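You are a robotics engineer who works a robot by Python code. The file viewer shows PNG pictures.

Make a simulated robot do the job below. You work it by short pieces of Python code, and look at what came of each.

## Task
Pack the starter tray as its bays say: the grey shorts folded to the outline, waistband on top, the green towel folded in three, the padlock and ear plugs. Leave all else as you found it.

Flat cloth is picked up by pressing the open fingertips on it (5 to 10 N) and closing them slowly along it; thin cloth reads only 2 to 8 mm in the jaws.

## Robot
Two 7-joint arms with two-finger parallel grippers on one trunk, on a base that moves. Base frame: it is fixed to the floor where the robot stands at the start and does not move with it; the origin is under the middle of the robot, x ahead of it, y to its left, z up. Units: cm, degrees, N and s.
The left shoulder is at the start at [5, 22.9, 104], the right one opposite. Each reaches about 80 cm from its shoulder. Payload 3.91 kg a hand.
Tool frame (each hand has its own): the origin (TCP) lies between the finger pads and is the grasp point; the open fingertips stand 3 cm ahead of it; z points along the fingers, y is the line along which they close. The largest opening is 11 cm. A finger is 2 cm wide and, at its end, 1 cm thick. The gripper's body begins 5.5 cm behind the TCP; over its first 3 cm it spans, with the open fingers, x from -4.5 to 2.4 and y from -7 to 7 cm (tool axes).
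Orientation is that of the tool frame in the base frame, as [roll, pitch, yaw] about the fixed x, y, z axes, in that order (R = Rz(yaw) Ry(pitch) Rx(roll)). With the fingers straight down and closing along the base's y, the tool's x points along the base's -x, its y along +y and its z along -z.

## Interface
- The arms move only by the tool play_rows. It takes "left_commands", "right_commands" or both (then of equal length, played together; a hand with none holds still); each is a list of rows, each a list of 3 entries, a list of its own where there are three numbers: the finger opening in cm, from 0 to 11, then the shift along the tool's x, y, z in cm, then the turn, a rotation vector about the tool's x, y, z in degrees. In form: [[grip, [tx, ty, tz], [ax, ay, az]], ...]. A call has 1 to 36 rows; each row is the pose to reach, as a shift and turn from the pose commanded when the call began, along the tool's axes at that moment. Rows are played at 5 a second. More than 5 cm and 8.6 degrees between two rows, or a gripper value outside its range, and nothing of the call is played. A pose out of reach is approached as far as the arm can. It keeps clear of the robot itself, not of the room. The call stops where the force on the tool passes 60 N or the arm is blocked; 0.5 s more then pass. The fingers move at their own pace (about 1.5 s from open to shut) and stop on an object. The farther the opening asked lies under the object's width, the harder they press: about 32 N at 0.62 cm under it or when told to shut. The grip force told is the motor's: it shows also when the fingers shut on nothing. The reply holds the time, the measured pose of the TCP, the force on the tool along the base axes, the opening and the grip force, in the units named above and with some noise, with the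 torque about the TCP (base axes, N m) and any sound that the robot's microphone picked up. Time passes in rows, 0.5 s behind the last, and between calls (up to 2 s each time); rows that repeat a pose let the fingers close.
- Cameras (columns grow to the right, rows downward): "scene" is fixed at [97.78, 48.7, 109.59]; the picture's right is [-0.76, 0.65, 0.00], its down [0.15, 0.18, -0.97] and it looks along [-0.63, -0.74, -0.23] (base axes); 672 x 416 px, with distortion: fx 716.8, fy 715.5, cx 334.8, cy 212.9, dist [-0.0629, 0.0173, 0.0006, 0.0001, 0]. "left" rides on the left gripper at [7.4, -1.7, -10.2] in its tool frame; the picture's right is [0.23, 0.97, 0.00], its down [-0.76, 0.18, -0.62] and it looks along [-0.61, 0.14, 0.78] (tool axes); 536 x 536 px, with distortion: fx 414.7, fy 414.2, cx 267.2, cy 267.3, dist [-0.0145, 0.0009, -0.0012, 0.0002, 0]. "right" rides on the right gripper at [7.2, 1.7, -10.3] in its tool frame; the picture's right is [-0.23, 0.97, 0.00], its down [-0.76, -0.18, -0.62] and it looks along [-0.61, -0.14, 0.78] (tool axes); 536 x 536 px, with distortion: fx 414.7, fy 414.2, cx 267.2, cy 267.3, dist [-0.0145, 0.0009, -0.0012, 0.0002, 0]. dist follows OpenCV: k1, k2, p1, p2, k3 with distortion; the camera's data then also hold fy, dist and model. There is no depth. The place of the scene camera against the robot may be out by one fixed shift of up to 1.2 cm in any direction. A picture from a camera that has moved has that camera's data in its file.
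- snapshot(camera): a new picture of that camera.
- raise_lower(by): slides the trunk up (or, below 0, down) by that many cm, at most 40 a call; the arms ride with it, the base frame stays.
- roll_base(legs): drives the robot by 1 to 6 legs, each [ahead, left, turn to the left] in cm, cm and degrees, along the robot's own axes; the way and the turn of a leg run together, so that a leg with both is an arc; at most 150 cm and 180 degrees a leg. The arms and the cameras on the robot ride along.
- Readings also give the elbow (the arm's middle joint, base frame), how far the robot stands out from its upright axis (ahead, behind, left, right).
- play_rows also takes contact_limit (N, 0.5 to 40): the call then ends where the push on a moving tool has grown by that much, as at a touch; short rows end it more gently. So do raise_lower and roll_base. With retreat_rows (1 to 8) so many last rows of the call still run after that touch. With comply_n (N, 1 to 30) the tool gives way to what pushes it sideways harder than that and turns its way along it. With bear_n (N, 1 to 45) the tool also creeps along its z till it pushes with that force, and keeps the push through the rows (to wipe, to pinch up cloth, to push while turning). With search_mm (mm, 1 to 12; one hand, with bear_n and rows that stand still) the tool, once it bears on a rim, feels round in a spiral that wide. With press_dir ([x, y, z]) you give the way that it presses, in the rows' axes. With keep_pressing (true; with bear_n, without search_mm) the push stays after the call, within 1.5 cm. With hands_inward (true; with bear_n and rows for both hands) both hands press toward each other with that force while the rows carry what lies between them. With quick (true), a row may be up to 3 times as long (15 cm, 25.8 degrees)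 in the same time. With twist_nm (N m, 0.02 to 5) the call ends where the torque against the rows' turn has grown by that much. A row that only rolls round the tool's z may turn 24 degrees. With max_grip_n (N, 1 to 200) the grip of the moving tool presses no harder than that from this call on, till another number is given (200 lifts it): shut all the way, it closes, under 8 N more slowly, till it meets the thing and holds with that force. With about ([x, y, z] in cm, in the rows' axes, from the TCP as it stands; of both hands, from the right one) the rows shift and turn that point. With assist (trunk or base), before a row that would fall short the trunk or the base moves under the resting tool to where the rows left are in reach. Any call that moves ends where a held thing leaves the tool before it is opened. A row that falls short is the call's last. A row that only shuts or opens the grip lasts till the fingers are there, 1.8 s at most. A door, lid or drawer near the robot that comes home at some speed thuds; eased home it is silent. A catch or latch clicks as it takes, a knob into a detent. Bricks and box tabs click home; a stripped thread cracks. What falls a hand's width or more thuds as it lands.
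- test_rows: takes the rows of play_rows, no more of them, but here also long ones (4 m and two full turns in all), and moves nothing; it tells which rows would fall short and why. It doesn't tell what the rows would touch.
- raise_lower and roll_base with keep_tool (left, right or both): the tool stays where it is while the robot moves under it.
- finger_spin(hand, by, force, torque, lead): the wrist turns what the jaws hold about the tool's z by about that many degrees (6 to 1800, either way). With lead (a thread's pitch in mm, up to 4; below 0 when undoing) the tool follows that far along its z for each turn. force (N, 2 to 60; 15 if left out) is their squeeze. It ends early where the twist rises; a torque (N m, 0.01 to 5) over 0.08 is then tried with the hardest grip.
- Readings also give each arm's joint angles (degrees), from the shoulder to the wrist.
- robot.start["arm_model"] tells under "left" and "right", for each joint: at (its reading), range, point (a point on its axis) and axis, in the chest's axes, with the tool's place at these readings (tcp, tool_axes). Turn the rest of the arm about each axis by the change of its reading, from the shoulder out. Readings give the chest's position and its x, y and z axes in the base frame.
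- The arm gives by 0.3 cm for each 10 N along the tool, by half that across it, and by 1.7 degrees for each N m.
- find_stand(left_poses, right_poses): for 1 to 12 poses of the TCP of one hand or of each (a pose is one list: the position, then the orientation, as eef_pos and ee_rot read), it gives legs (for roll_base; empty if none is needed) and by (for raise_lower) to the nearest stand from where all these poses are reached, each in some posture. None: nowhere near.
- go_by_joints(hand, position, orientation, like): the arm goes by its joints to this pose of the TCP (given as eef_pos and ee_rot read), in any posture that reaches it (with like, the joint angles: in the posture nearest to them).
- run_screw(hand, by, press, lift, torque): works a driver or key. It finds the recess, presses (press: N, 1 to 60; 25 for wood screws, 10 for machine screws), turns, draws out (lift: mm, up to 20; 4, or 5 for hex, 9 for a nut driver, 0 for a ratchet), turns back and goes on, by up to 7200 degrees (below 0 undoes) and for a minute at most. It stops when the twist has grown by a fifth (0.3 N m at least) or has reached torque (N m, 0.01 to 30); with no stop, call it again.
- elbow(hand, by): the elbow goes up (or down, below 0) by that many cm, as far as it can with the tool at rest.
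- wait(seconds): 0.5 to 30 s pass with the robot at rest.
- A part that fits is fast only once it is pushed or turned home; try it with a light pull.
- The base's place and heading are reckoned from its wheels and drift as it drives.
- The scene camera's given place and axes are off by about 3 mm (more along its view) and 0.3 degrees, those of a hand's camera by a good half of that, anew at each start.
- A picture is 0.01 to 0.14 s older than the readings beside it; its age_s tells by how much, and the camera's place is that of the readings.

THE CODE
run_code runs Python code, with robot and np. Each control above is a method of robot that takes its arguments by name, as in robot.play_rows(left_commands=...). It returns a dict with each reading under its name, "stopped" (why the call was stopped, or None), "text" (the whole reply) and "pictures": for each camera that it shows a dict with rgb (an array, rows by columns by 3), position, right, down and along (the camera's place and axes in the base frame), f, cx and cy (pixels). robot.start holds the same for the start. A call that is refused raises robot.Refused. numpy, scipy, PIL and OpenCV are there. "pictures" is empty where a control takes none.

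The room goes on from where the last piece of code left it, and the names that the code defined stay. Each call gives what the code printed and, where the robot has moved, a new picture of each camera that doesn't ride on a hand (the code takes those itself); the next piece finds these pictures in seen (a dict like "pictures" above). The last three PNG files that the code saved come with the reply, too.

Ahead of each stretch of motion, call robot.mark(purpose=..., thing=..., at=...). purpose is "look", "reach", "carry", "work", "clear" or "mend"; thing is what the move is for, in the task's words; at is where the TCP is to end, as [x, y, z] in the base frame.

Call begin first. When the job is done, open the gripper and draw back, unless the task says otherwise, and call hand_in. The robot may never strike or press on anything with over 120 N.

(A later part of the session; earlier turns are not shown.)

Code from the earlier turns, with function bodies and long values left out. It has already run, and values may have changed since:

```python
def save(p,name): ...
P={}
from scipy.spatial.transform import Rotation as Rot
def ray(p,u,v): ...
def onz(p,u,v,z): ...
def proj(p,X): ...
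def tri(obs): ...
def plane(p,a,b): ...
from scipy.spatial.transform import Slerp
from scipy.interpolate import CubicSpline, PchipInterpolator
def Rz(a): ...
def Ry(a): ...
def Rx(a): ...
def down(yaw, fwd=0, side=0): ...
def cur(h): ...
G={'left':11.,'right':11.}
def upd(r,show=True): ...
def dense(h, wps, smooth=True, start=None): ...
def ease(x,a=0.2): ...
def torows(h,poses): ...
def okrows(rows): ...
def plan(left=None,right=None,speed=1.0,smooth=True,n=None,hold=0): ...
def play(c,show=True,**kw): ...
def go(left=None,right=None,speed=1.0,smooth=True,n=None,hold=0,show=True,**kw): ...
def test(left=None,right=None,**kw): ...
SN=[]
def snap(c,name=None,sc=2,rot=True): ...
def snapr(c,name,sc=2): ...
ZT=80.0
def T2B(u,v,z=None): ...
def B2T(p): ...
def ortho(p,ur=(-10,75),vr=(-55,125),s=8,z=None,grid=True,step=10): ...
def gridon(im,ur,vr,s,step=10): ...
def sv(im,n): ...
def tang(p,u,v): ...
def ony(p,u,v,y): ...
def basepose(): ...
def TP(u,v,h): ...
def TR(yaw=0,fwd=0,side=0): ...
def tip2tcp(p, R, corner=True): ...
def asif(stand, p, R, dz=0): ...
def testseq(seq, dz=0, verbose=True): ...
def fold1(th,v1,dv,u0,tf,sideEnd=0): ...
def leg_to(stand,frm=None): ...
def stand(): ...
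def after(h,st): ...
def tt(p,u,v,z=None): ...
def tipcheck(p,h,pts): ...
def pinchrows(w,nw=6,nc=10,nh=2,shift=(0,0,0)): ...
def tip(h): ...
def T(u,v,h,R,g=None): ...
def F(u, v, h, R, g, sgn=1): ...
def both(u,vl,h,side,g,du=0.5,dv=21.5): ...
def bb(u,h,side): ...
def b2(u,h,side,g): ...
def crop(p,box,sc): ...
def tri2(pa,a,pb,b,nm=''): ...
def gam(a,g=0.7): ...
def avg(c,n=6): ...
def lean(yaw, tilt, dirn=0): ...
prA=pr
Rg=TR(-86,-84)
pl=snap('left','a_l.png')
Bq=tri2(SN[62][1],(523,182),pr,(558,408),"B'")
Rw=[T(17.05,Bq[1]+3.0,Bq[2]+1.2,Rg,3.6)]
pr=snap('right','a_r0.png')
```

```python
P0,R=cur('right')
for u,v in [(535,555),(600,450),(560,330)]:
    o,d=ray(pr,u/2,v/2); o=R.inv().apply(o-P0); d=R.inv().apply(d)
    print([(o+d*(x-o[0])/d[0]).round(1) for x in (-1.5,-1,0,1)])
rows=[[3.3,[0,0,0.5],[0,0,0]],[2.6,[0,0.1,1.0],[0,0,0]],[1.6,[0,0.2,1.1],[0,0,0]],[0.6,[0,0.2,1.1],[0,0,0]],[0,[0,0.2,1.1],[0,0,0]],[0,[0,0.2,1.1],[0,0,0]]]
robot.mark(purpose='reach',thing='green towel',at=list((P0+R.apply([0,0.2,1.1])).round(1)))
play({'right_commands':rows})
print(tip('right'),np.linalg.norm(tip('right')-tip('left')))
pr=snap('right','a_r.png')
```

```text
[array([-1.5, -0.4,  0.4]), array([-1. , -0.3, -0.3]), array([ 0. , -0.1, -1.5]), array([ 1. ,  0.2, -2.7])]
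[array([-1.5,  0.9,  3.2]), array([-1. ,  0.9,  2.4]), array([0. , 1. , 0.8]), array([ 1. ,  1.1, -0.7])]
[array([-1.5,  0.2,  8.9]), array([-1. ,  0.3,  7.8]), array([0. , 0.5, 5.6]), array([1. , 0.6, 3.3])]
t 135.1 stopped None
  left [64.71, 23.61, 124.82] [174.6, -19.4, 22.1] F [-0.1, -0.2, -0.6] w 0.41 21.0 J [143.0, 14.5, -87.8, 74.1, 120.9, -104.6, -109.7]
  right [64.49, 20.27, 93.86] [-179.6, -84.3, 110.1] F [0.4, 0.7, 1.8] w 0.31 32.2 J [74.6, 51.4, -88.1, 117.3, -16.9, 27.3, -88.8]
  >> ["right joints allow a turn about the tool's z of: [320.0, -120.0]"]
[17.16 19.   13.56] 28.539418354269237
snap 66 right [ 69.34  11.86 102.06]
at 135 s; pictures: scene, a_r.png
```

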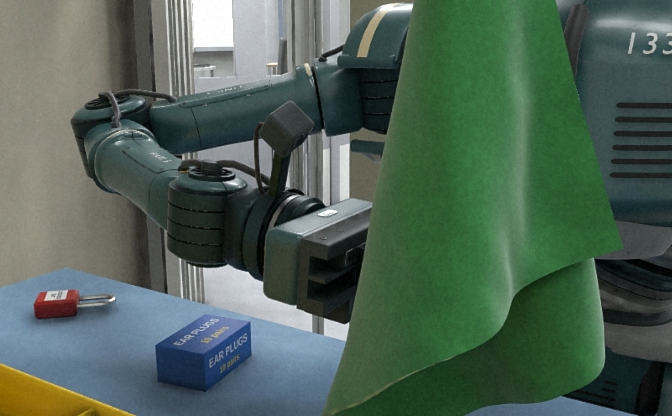

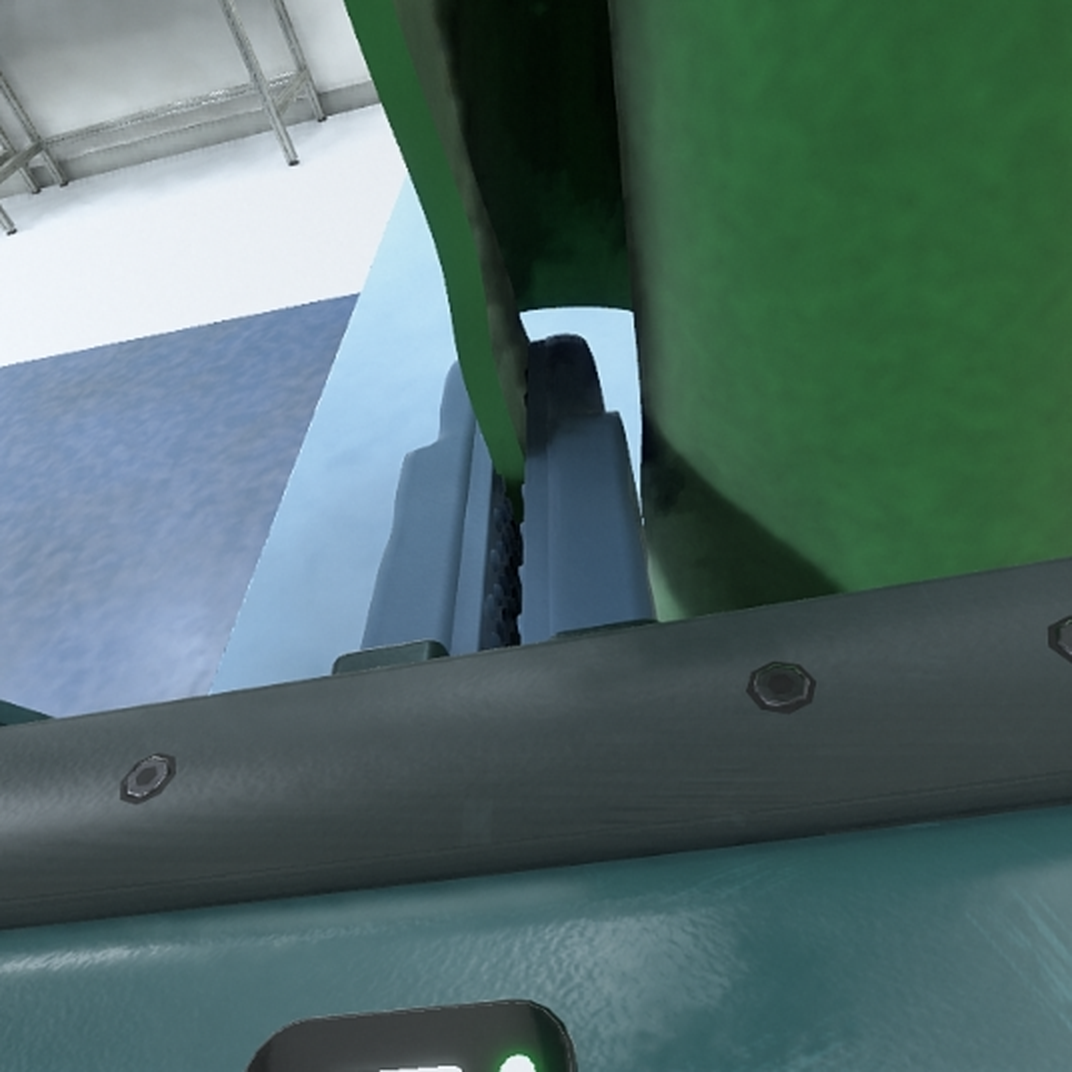

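```python
Lw=[T(20,22,41.5,lean(-160,20,-8),0),T(20.7,27,39.5,lean(-125,20,-4),0),T(21,31,34,lean(-90,20,0),0)]
Rw=[T(17.7,12.5,16.5,TR(-87,-70,3),0),T(19.5,6.3,24,TR(-88,-42,10),0),T(21,4.2,34,lean(-90,20,0)*Ry(0)*Rot.from_rotvec([0,0,0]),0)]
Rw[-1]=T(21,4.2,34,TR(-90,-12,20),0)
def sync(Lw,Rw,N):
    # both hands pass their waypoints at the same times
    out={}
    segs=[]
    for h,W in (('left',Lw),('right',Rw)):
        p0,r0=cur(h); ps_=[p0]+[w[0] for w in W]; rs=[r0]+[w[1] for w in W]
        segs.append([max(np.linalg.norm(ps_[i+1]-ps_[i])/4.5,np.degrees((rs[i].inv()*rs[i+1]).magnitude())/7.5,1e-2) for i in range(len(W))])
    d=np.max(segs,0); t=np.concatenate([[0],np.cumsum(d)]); t/=t[-1]
    PP={}
    for h,W in (('left',Lw),('right',Rw)):
        p0,r0=cur(h); f=PchipInterpolator(t,np.array([p0]+[w[0] for w in W])); sl=Slerp(t,Rot.concatenate([r0]+[w[1] for w in W])); gs=[G[h]]+[w[2] for w in W]
        ss=[min(1,ease((i+1)/N)) for i in range(N)]
        PP[h]=[(f(s),sl(s),float(np.interp(s,t,gs))) for s in ss]; out[h+'_commands']=torows(h,PP[h]); assert okrows(out[h+'_commands'])
    dist=[round(float(np.linalg.norm(a[0]+3*a[1].apply([0,0,1])-b[0]-3*b[1].apply([0,0,1]))),1) for a,b in zip(PP['left'],PP['right'])]
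    return out,dist
c,dist=sync(Lw,Rw,24); print(dist)
r=robot.test_rows(**c); print(r['text'])
if 'every row' in r['text'] and max(dist)<28.7:
    robot.mark(purpose='work',thing='green towel',at=list(Rw[-1][0].round(1)))
    play(c); print(tip('left'),tip('right'))
    pl=snap('left','a_l.png'); pr=snap('right','a_r.png'); ps=snap('scene','a_s.png')
```

```text
[28.4, 28.2, 27.8, 27.4, 27.1, 26.8, 26.5, 26.3, 26.3, 26.2, 26.2, 26.1, 26.0, 25.8, 25.7, 25.5, 25.5, 25.5, 25.7, 25.9, 26.3, 26.5, 26.7, 26.8]
every row is in reach
t 140.3 stopped None
  left [62.78, 35.42, 116.78] [160.0, -0.2, 106.4] F [-0.2, -0.5, -0.1] w 0.41 21.5 J [148.3, 35.6, -105.7, 98.2, 121.3, -93.5, -31.3]
  right [70.52, 9.18, 116.88] [160.3, -11.8, 106.7] F [-0.2, 0.1, -0.5] w 0.31 32.2 J [149.5, 38.5, -107.3, 99.7, -53.2, 84.2, -28.3]
  >> ["left joints allow a turn about the tool's z of: [150.0, -210.0]", "right joints allow a turn about the tool's z of: [210.0, -150.0]"]
[21.03 31.04 33.96] [21.03  4.26 34.12]
snap 67 left [ 55.86  41.07 125.88]
snap 68 right [ 67.19  13.4  128.36]
snap 69 scene [ 97.77  48.7  109.59]
at 142 s; pictures: scene, a_l.png, a_r.png, a_s.png
```

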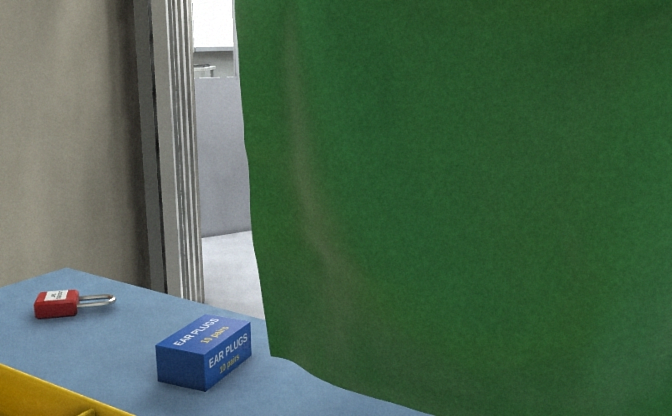

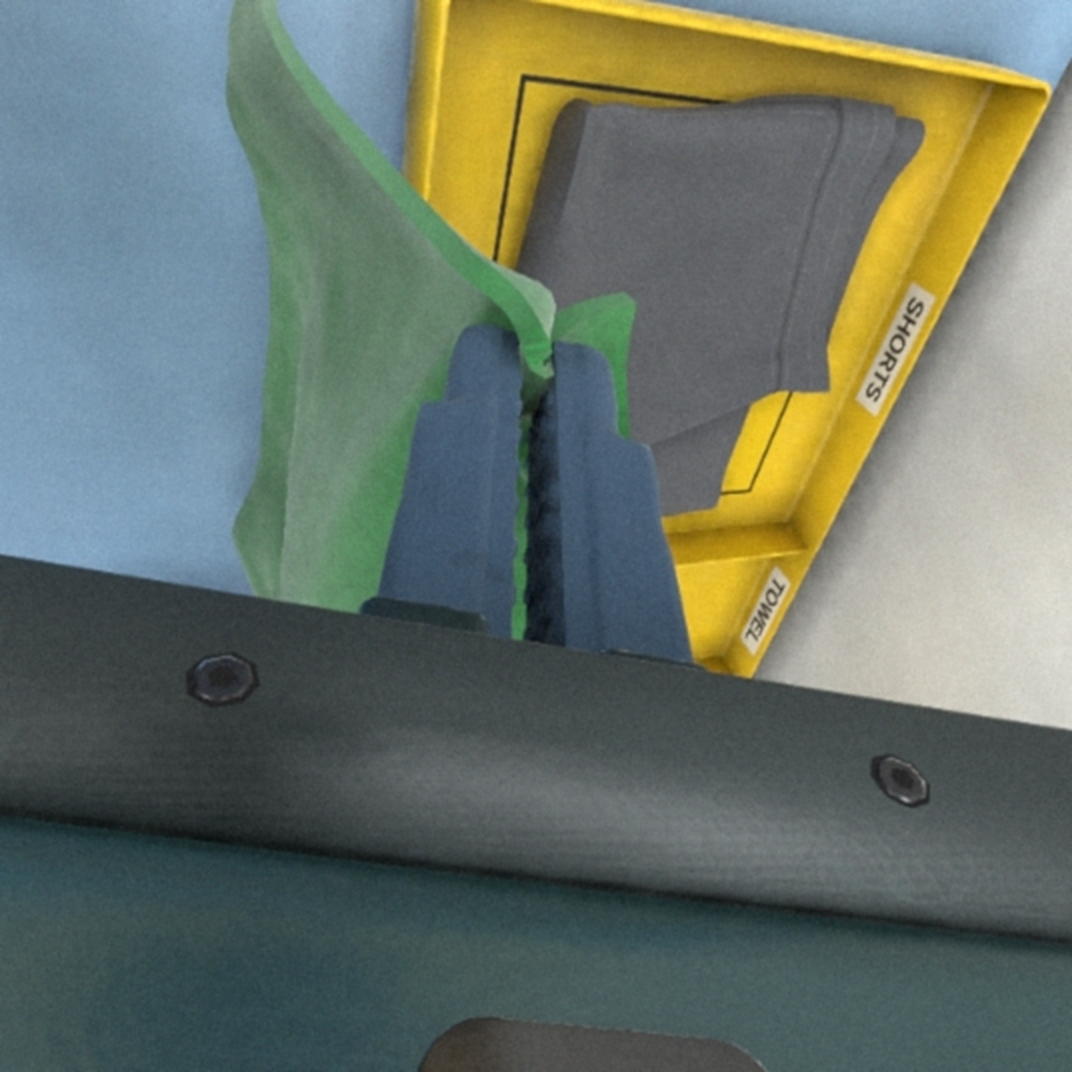

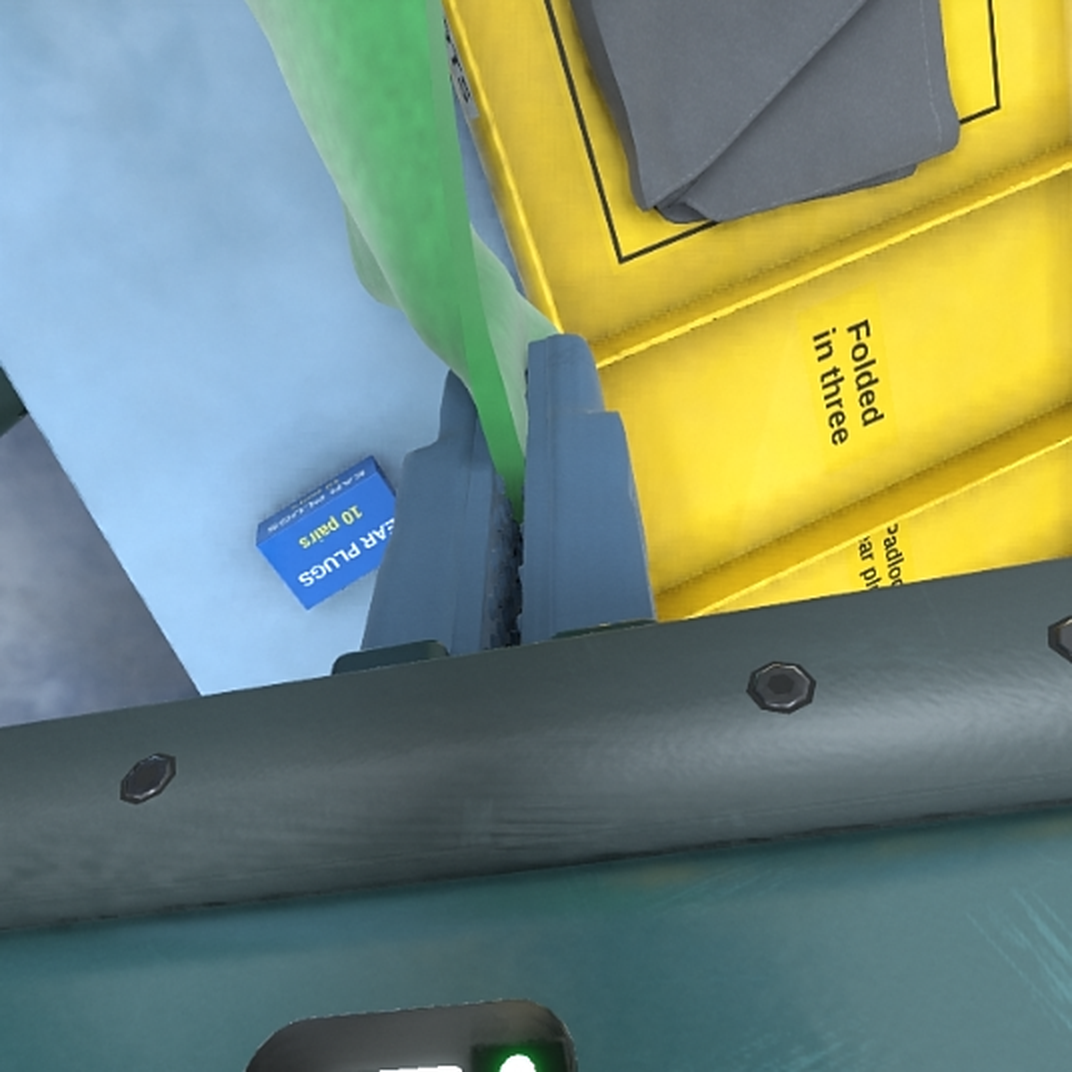

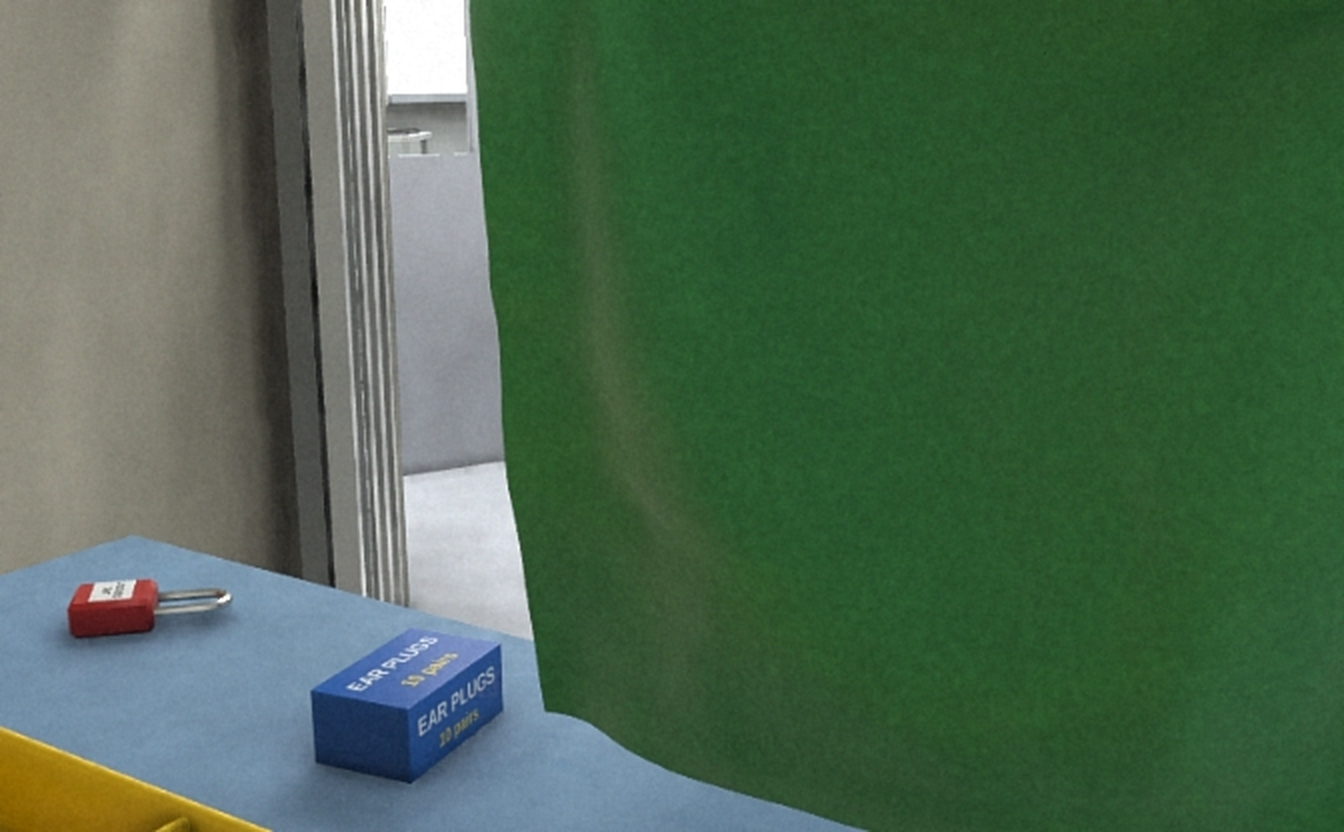

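```python
def onu(p,x,y,u):
    o,d=ray(p,x/2,y/2); a=B2T(o); b=B2T(o+d); t=(u-a[0])/(b[0]-a[0]); q=a+t*(b-a); q[2]-=ZT; return q.round(1)
for u in (20,21.5,23,25): print(u,[onu(ps,x,y,u) for x,y in [(545,712),(660,765),(860,828),(470,5)]])
for u in (20,21.5,23): print(u,[onu(pl,x,y,u) for x,y in [(228,100),(270,280),(233,535)]])
sv(ortho(pl,ur=(25,70),vr=(-10,40),s=18,z=81.0,step=5),'o_l.png');sv(ortho(pr,ur=(0,70),vr=(-40,20),s=14,z=80.3,step=5),'o_r.png')
```

```text
20 [array([20. ,  3.9,  7.7]), array([20. ,  8.9,  7. ]), array([20. , 16.4,  6.9]), array([20. ,  1.3, 32.3])]
21.5 [array([21.5,  5.1,  8.6]), array([21.5,  9.9,  7.9]), array([21.5, 17.1,  7.8]), array([21.5,  2.7, 32.2])]
23 [array([23. ,  6.3,  9.4]), array([23. , 10.9,  8.8]), array([23. , 17.8,  8.7]), array([23. ,  4. , 32.1])]
25 [array([25. ,  7.9, 10.6]), array([25. , 12.2, 10. ]), array([25. , 18.8,  9.9]), array([25. ,  5.7, 31.9])]
20 [array([ 20. ,  21.3, -22.7]), array([20. , 20.1,  4.7]), array([ 20. , -13.9, -15.7])]
21.5 [array([ 21.5,  16.2, -43.2]), array([21.5, 14.6, -7.5]), array([ 21.5, -29.4, -34. ])]
23 [array([ 23. ,  11.2, -63.6]), array([ 23. ,   9.2, -19.8]), array([ 23. , -45. , -52.3])]
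at 142 s; pictures: o_l.png, o_r.png
```

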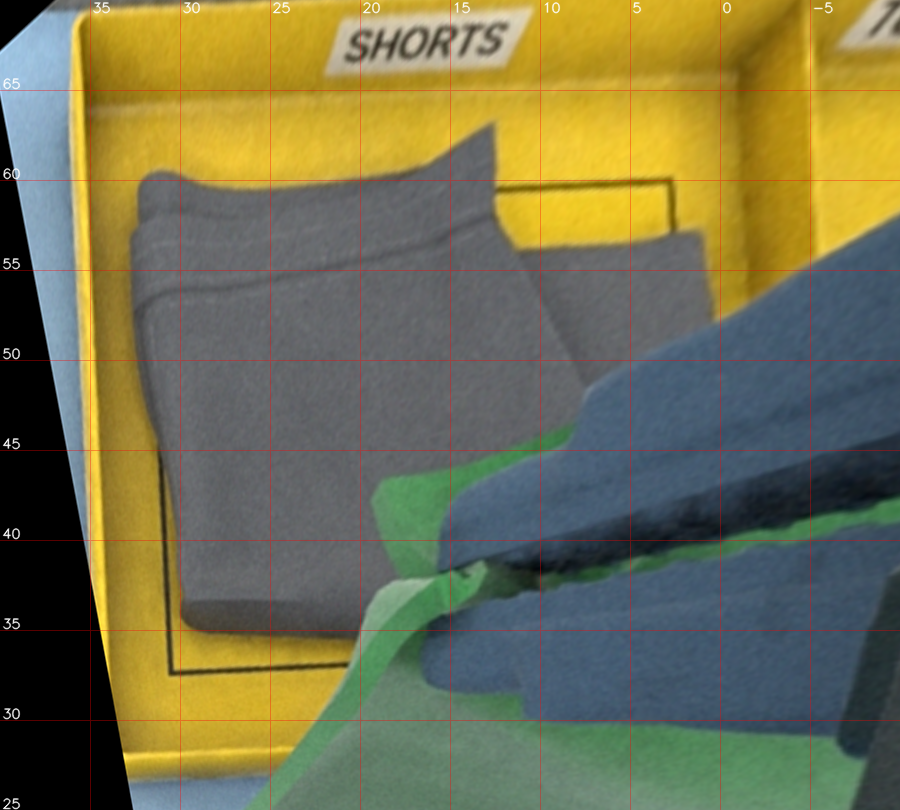

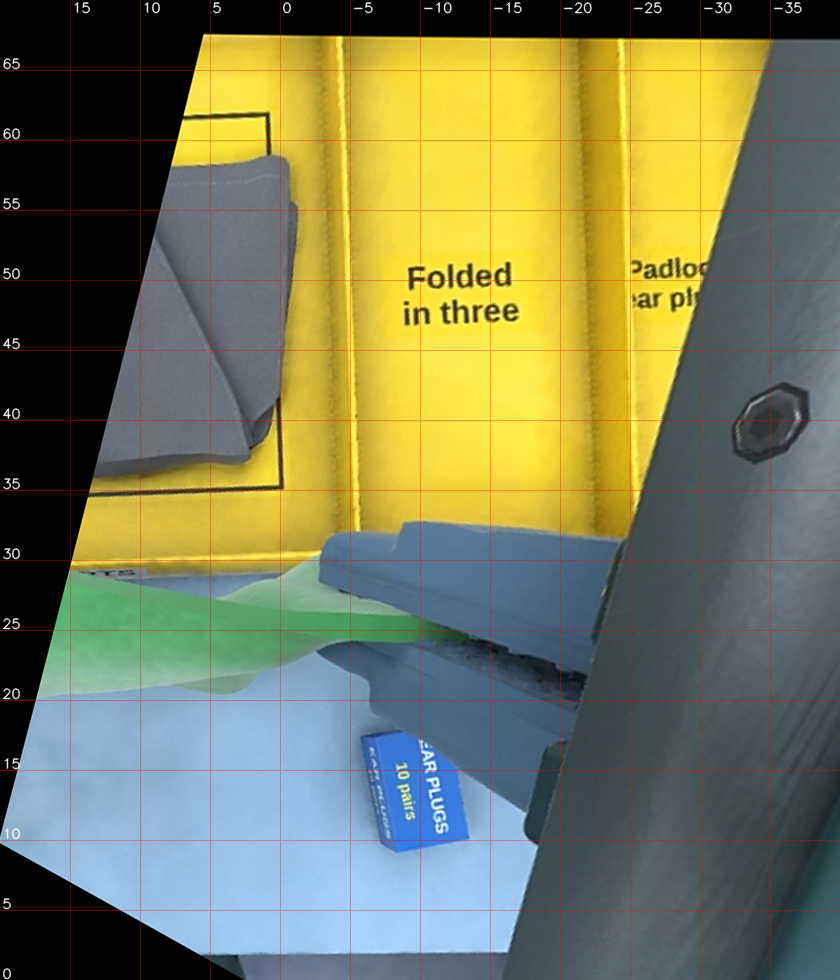

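```python
print('wall',[B2T(onz(P['right'],x/2,y/2,0)).round(0) for x,y in [(0,390),(330,520),(545,600)]])
print('pillar/post feet',[B2T(onz(P['scene'],x,y,0)).round(0) for x,y in [(440,290),(300,290)]])
st5=(-21,55,0)
robot.mark(purpose='carry',thing='green towel',at=after('left',st5))
r=upd(robot.roll_base(legs=[leg_to(st5)])); print(stand(),tip('left'),tip('right'))
vl=tip('left')[1]; vr=vl-26.9
def tw(u,h,side,du=0,dh=0,g=0): return {'left':T(u+du,vl,h+dh,TR(-90,0,side),g),'right':T(u,vr,h,TR(-90,-8,side),g)}
seq=[tw(36,32,32,0,-1),tw(45,27.5,42,0,-1.5),tw(39,21,34,0.6,-1),tw(26,11.5,24,1.3,-0.5),tw(12.5,5,15,1.6,0),tw(14.5,7,-5,0.3,-0.7),tw(18,5.5,-25,-1,-0.3),tw(21.2,2.2,-40,-1.6,0)]
print(testseq([(stand(),b) for b in seq]))
```

```text
wall [array([ -17., -106.,    0.]), array([ 29., -78.,  -0.]), array([ 63., -55.,   0.])]
pillar/post feet [array([-227.,  -97.,    0.]), array([-192., -150.,    0.])]
t 145.7 stopped None
  left [50.98, 73.31, 116.79] [160.0, -0.2, 106.1] F [0.1, -0.5, -0.2] w 0.41 21.4 J [148.3, 35.5, -105.6, 98.1, 121.3, -93.5, -31.4]
  right [58.6, 47.12, 116.8] [160.3, -11.8, 106.4] F [-0.4, 0.3, -0.4] w 0.31 32.7 J [149.4, 38.5, -107.3, 99.8, -53.2, 84.1, -28.2]
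[-21.15  55.89   0.2 ] [20.41 70.72 33.97] [20.31 44.02 34.04]
every row is in reach
at 146 s; pictures: scene
```

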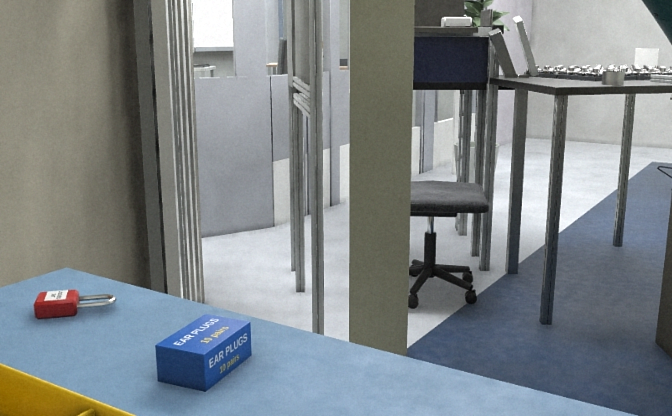

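```python
A=seq[:5]
c,dist=sync([a['left'] for a in A],[a['right'] for a in A],32); print(dist)
robot.mark(purpose='work',thing='green towel',at=list(A[-1]['left'][0].round(1)))
play(c); print(tip('left'),tip('right'))
pl=snap('left','a_l.png'); pr=snap('right','a_r.png')
sv(np.hstack([ortho(pl,ur=(5,45),vr=(50,78),s=20,z=80.4,step=5),ortho(pr,ur=(5,45),vr=(28,56),s=20,z=80.4,step=5)]),'o_l.png')
```

```text
[26.7, 26.7, 26.7, 26.7, 26.8, 26.8, 26.8, 26.9, 26.9, 26.9, 26.9, 26.9, 26.9, 26.9, 26.9, 26.9, 26.9, 26.9, 26.9, 26.9, 26.9, 26.9, 26.9, 26.9, 26.9, 26.9, 26.9, 26.9, 26.9, 26.9, 26.9, 26.9]
t 152.8 stopped None
  left [45.12, 71.67, 87.92] [164.8, -0.1, 106.4] F [0.2, -0.6, -0.4] w 0.41 21.6 J [128.0, 40.5, -124.0, 137.3, 88.3, -64.8, 1.8]
  right [51.35, 45.04, 87.87] [164.9, -7.9, 106.2] F [0.0, 0.4, -0.2] w 0.31 32.1 J [129.7, 41.6, -125.6, 141.0, -93.5, 56.9, 7.3]
  >> ["left joints allow a turn about the tool's z of: [170.0, -170.0]", "right joints allow a turn about the tool's z of: [160.0, -180.0]"]
[14.09 70.8   5.02] [12.54 43.89  5.  ]
snap 70 left [38.95 77.55 97.39]
snap 71 right [48.64 50.26 99.15]
at 153 s; pictures: scene, a_l.png, a_r.png, o_l.png
```

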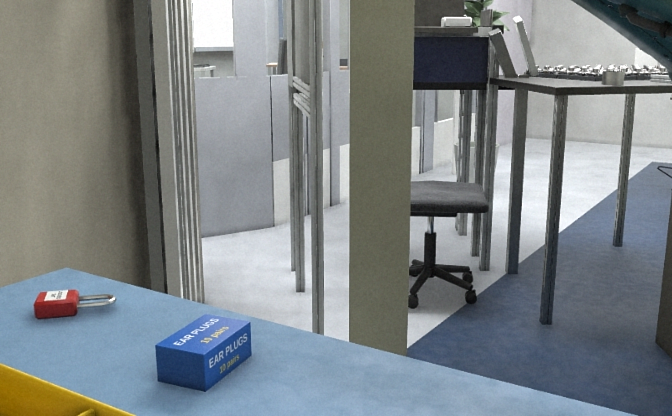

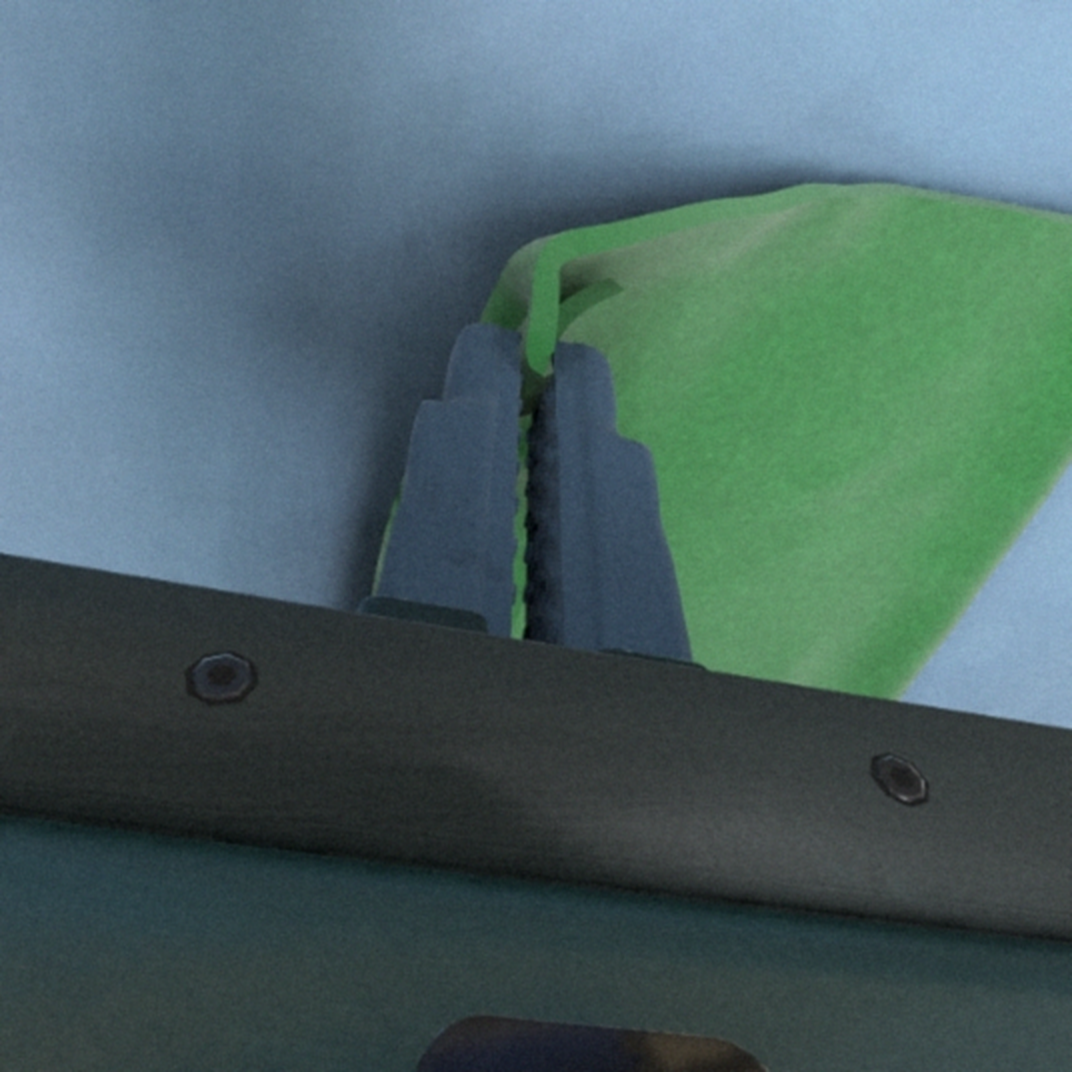

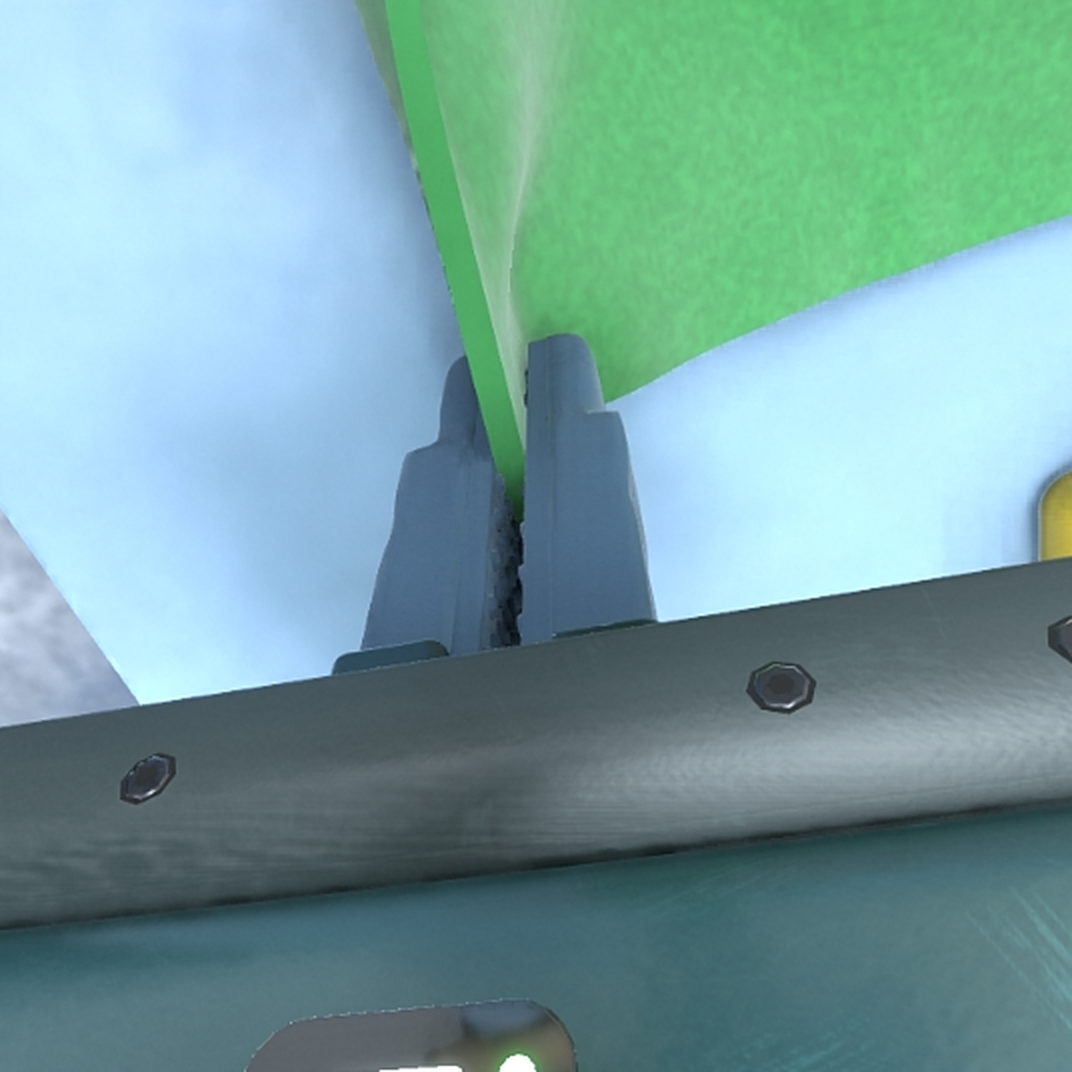

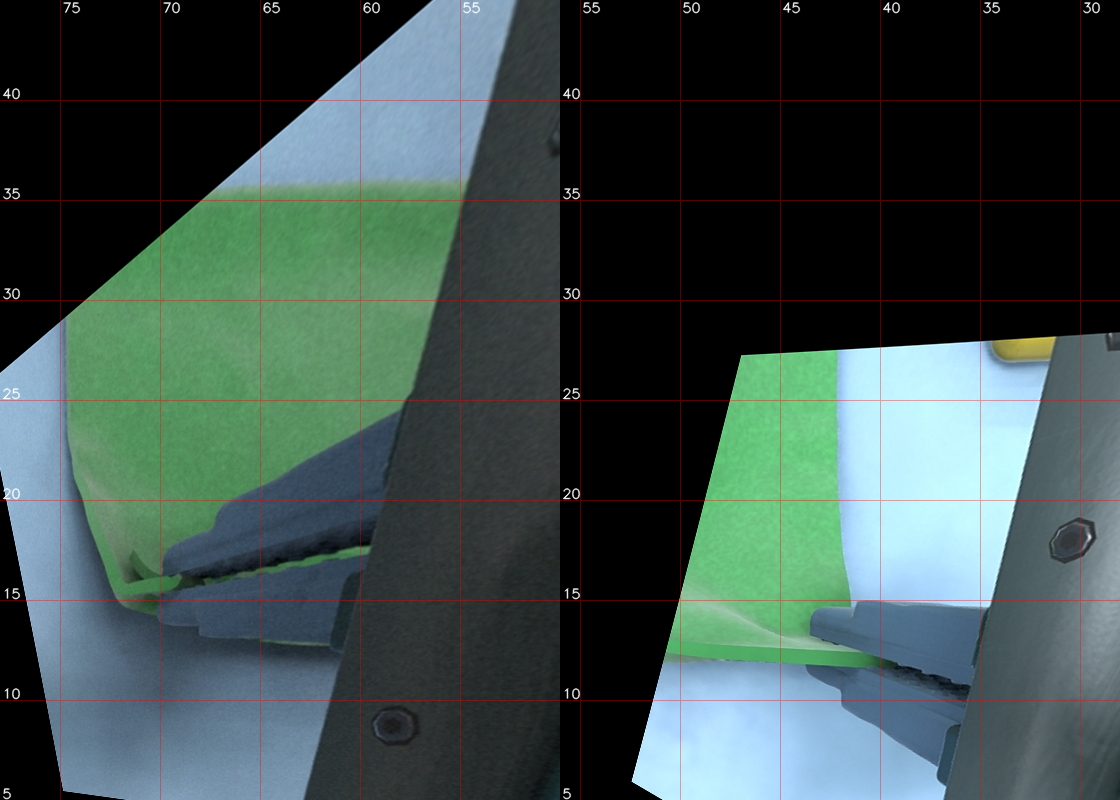

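```python
Lw=[T(15.3,vl,5.3,TR(-90,0,-2),0),T(17.8,vl,4.3,TR(-90,0,-14),0),T(20.0,vl,2.1,TR(-90,0,-8),0)]
Rw=[T(15.0,vr,6.3,TR(-90,-6,-8),0),T(18.8,vr,5.2,TR(-90,-3,-27),0),T(22.0,vr,2.4,TR(-90,0,-40),0)]
c,dist=sync(Lw,Rw,15); print(dist)
r=robot.test_rows(**c); print(r['text'])
if 'every row' in r['text']:
    robot.mark(purpose='work',thing='green towel',at=list(Lw[-1][0].round(1)))
    play(c); print(tip('left'),tip('right'))
    pl=snap('left','a_l.png'); pr=snap('right','a_r.png')
    sv(np.hstack([ortho(pl,ur=(5,45),vr=(50,78),s=20,z=80.8,step=5),ortho(pr,ur=(5,45),vr=(28,56),s=20,z=80.8,step=5)]),'o_l.png')
```

```text
[27.0, 27.0, 26.9, 26.9, 26.9, 26.9, 26.9, 26.9, 26.9, 26.9, 26.9, 26.9, 27.0, 27.0, 27.0]
every row is in reach
t 156.6 stopped None
  left [51.98, 73.59, 85.05] [-171.8, 0.3, 106.2] F [-0.1, -0.1, 0.5] w 0.41 21.4 J [114.7, 33.7, -122.0, 105.4, 113.9, -72.2, -30.2]
  right [62.87, 48.82, 84.66] [-139.8, -0.2, 106.6] F [0.4, 0.4, 0.9] w 0.31 32.0 J [100.4, 16.9, -120.2, 65.7, -42.3, 100.9, -49.8]
  >> ["left joints allow a turn about the tool's z of: [140.0, -210.0]", "right joints allow a turn about the tool's z of: [230.0, -130.0]"]
[19.99 70.69  2.08] [21.94 43.86  2.37]
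snap 72 left [49.75 80.71 95.44]
snap 73 right [68.33 57.99 91.41]
at 157 s; pictures: scene, a_l.png, a_r.png, o_l.png
```

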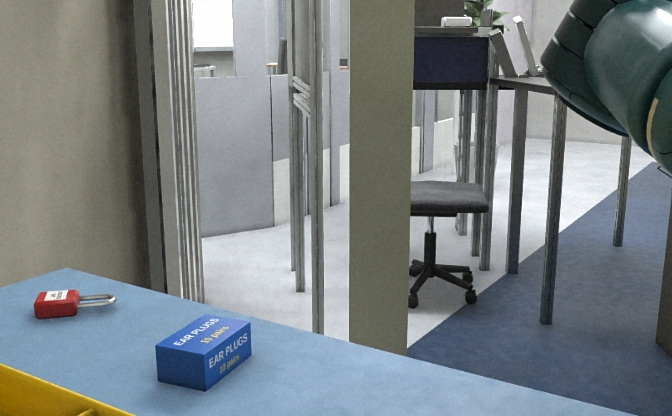

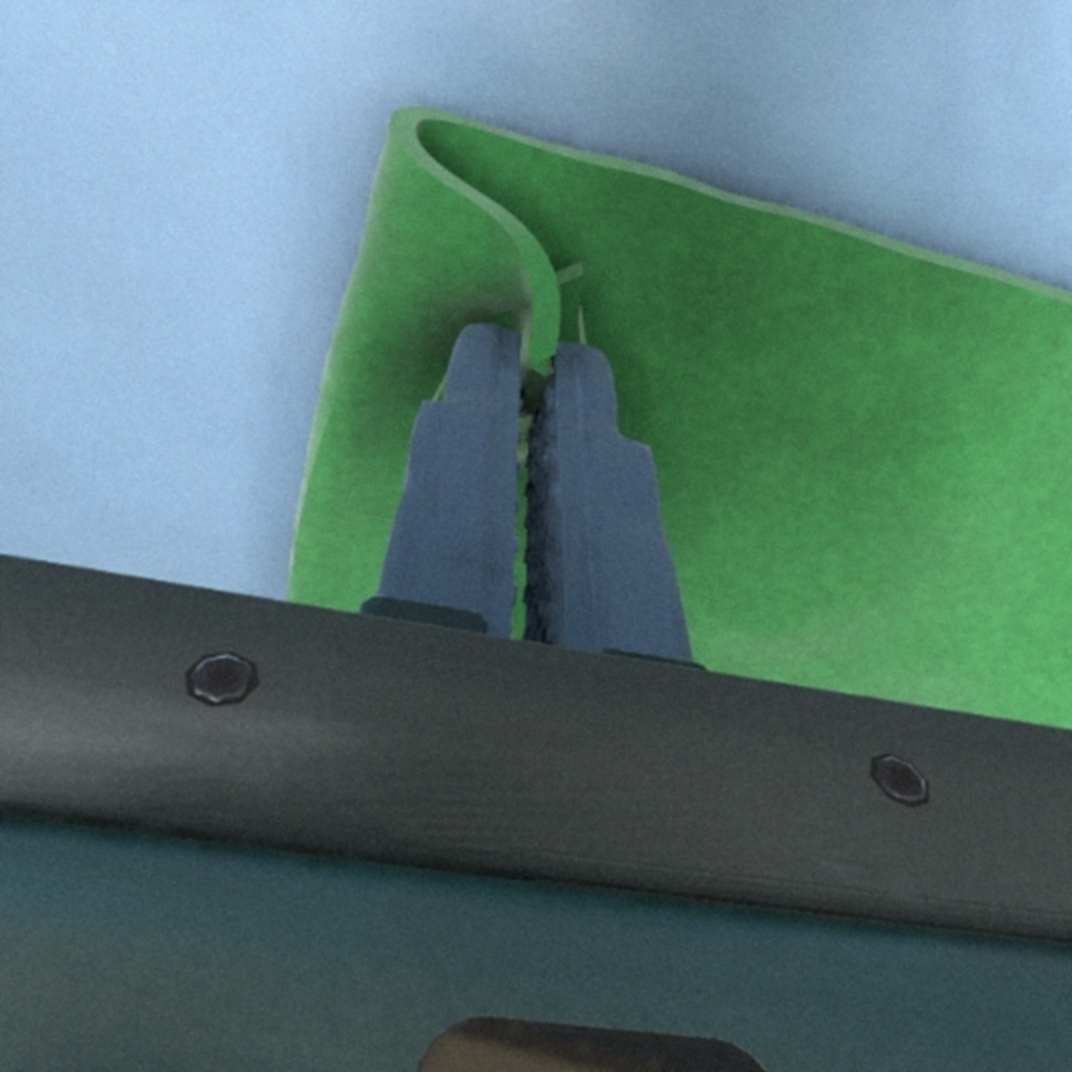

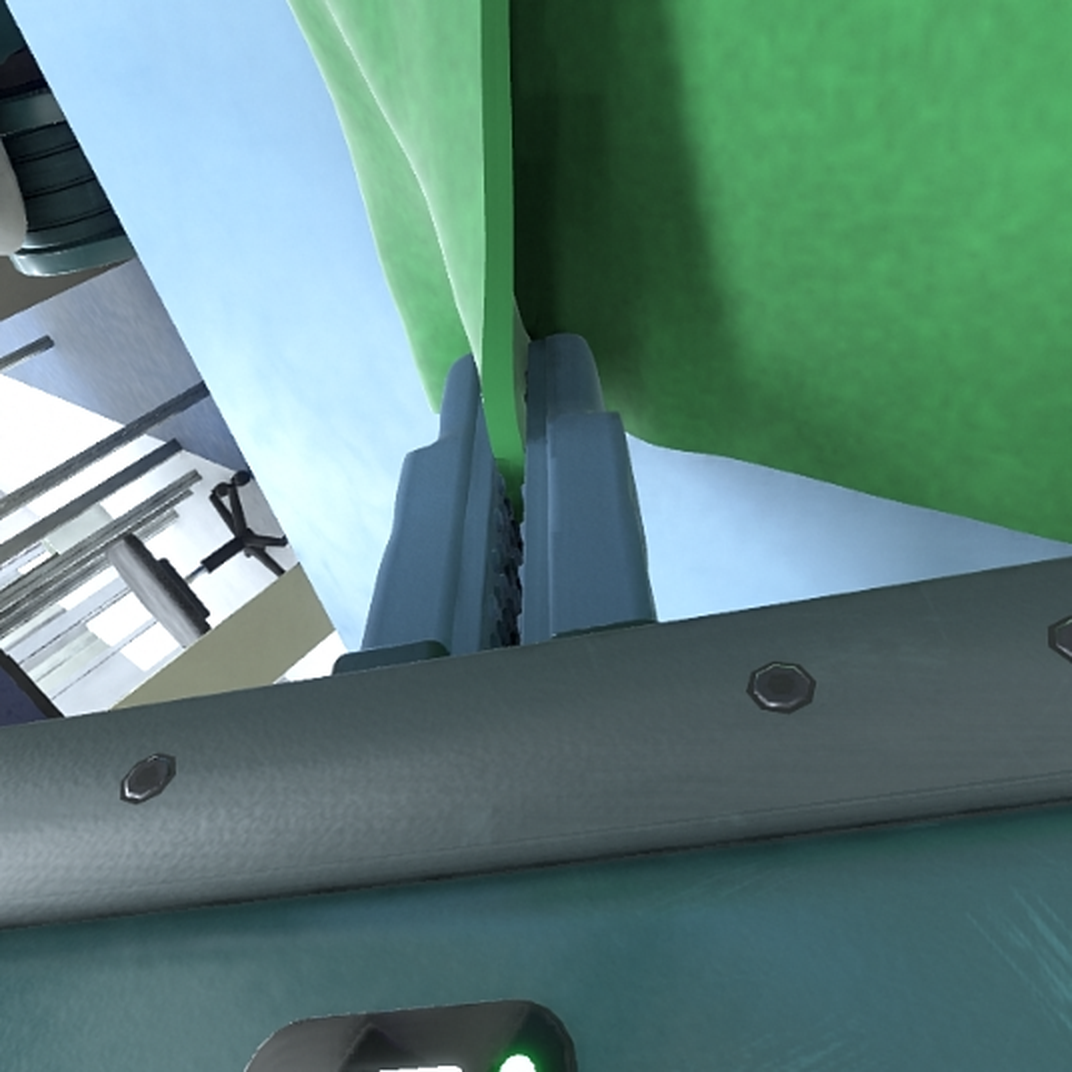

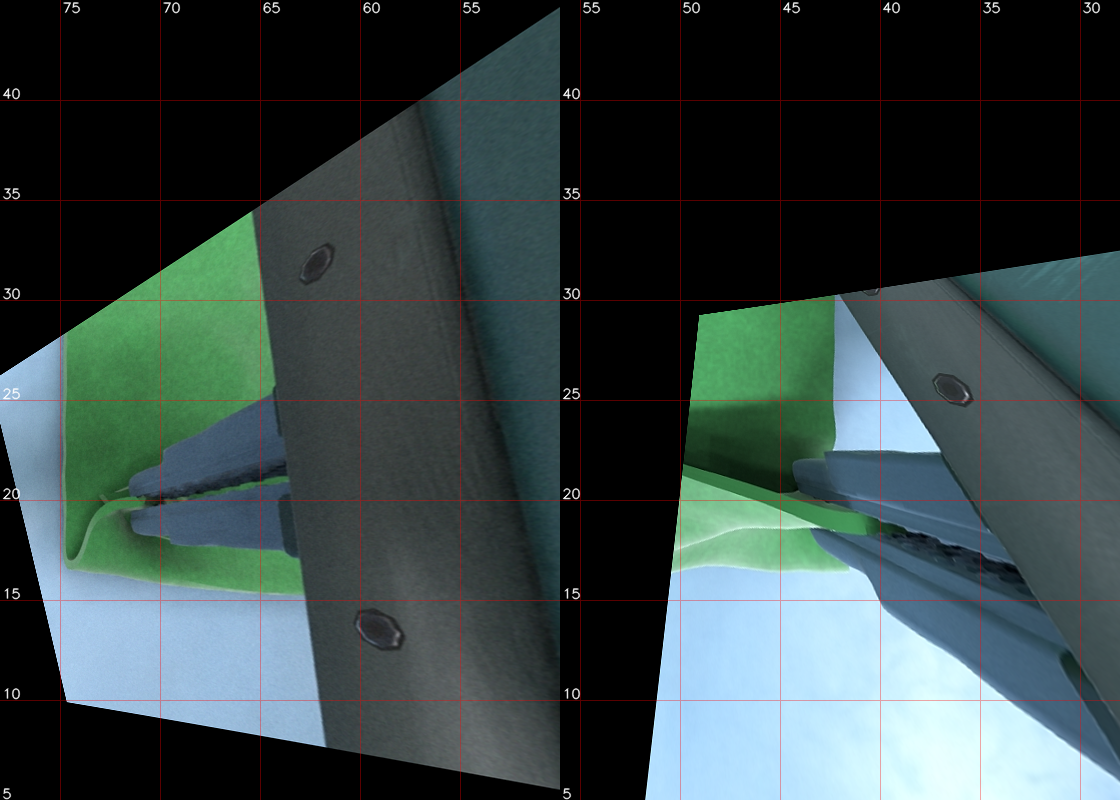

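```python
Ra=TR(-90,0,-8);Rb=TR(-90,0,-40)
Ls=[T(20.1,vl,2.7,Ra,0),T(20.2,vl,3.1,Ra,1.6),T(20.3,vl,3.3,Ra,3.2),T(20.5,vl,3.5,Ra,4.8),T(20.8,vl,4.2,Ra,6),T(21.3,vl,6,Ra,6)]
Rs=[T(22.0,vr,2.4,Rb,0),T(22.0,vr,2.5,Rb,1.5),T(22.2,vr,2.7,Rb,2.8),T(23.2,vr,3.4,Rb,3.5),T(24.8,vr,4.6,Rb,3.8),T(26.5,vr,6.5,TR(-90,0,-36),4)]
robot.mark(purpose='clear',thing='green towel',at=list(Ls[-1][0].round(1)))
play({'left_commands':torows('left',Ls),'right_commands':torows('right',Rs)},show=False)
Lw=[T(29,72,13,TR(-90,0,-6),4)];Rw=[T(31,45,13,TR(-90,0,-8),4)]
robot.mark(purpose='reach',thing='green towel',at=list(Lw[-1][0].round(1)))
go(Lw,Rw,speed=0.8)
pl=snap('left','a_l.png'); pr=snap('right','a_r.png')
sv(np.hstack([ortho(pl,ur=(5,45),vr=(50,78),s=20,z=80.6,step=5),ortho(pr,ur=(5,45),vr=(28,56),s=20,z=80.6,step=5)]),'o_l.png')
```

```text
t 160.6 stopped None
  left [60.07, 77.39, 95.95] [-174.1, -0.1, 106.4] F [-0.1, -0.1, -0.2] w 3.89 0.1 J [119.5, 27.7, -116.5, 80.5, 121.7, -88.0, -45.3]
  right [69.84, 52.02, 95.95] [-172.2, 0.0, 106.4] F [0.0, 0.0, 0.5] w 4.08 0.0 J [117.8, 17.5, -118.2, 69.1, -53.1, 89.1, -47.0]
  >> ["left joints allow a turn about the tool's z of: [130.0, -230.0]", "right joints allow a turn about the tool's z of: [230.0, -130.0]"]
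snap 74 left [ 57.45  84.31 106.34]
snap 75 right [ 70.68  59.83 105.91]
at 161 s; pictures: scene, a_l.png, a_r.png, o_l.png
```

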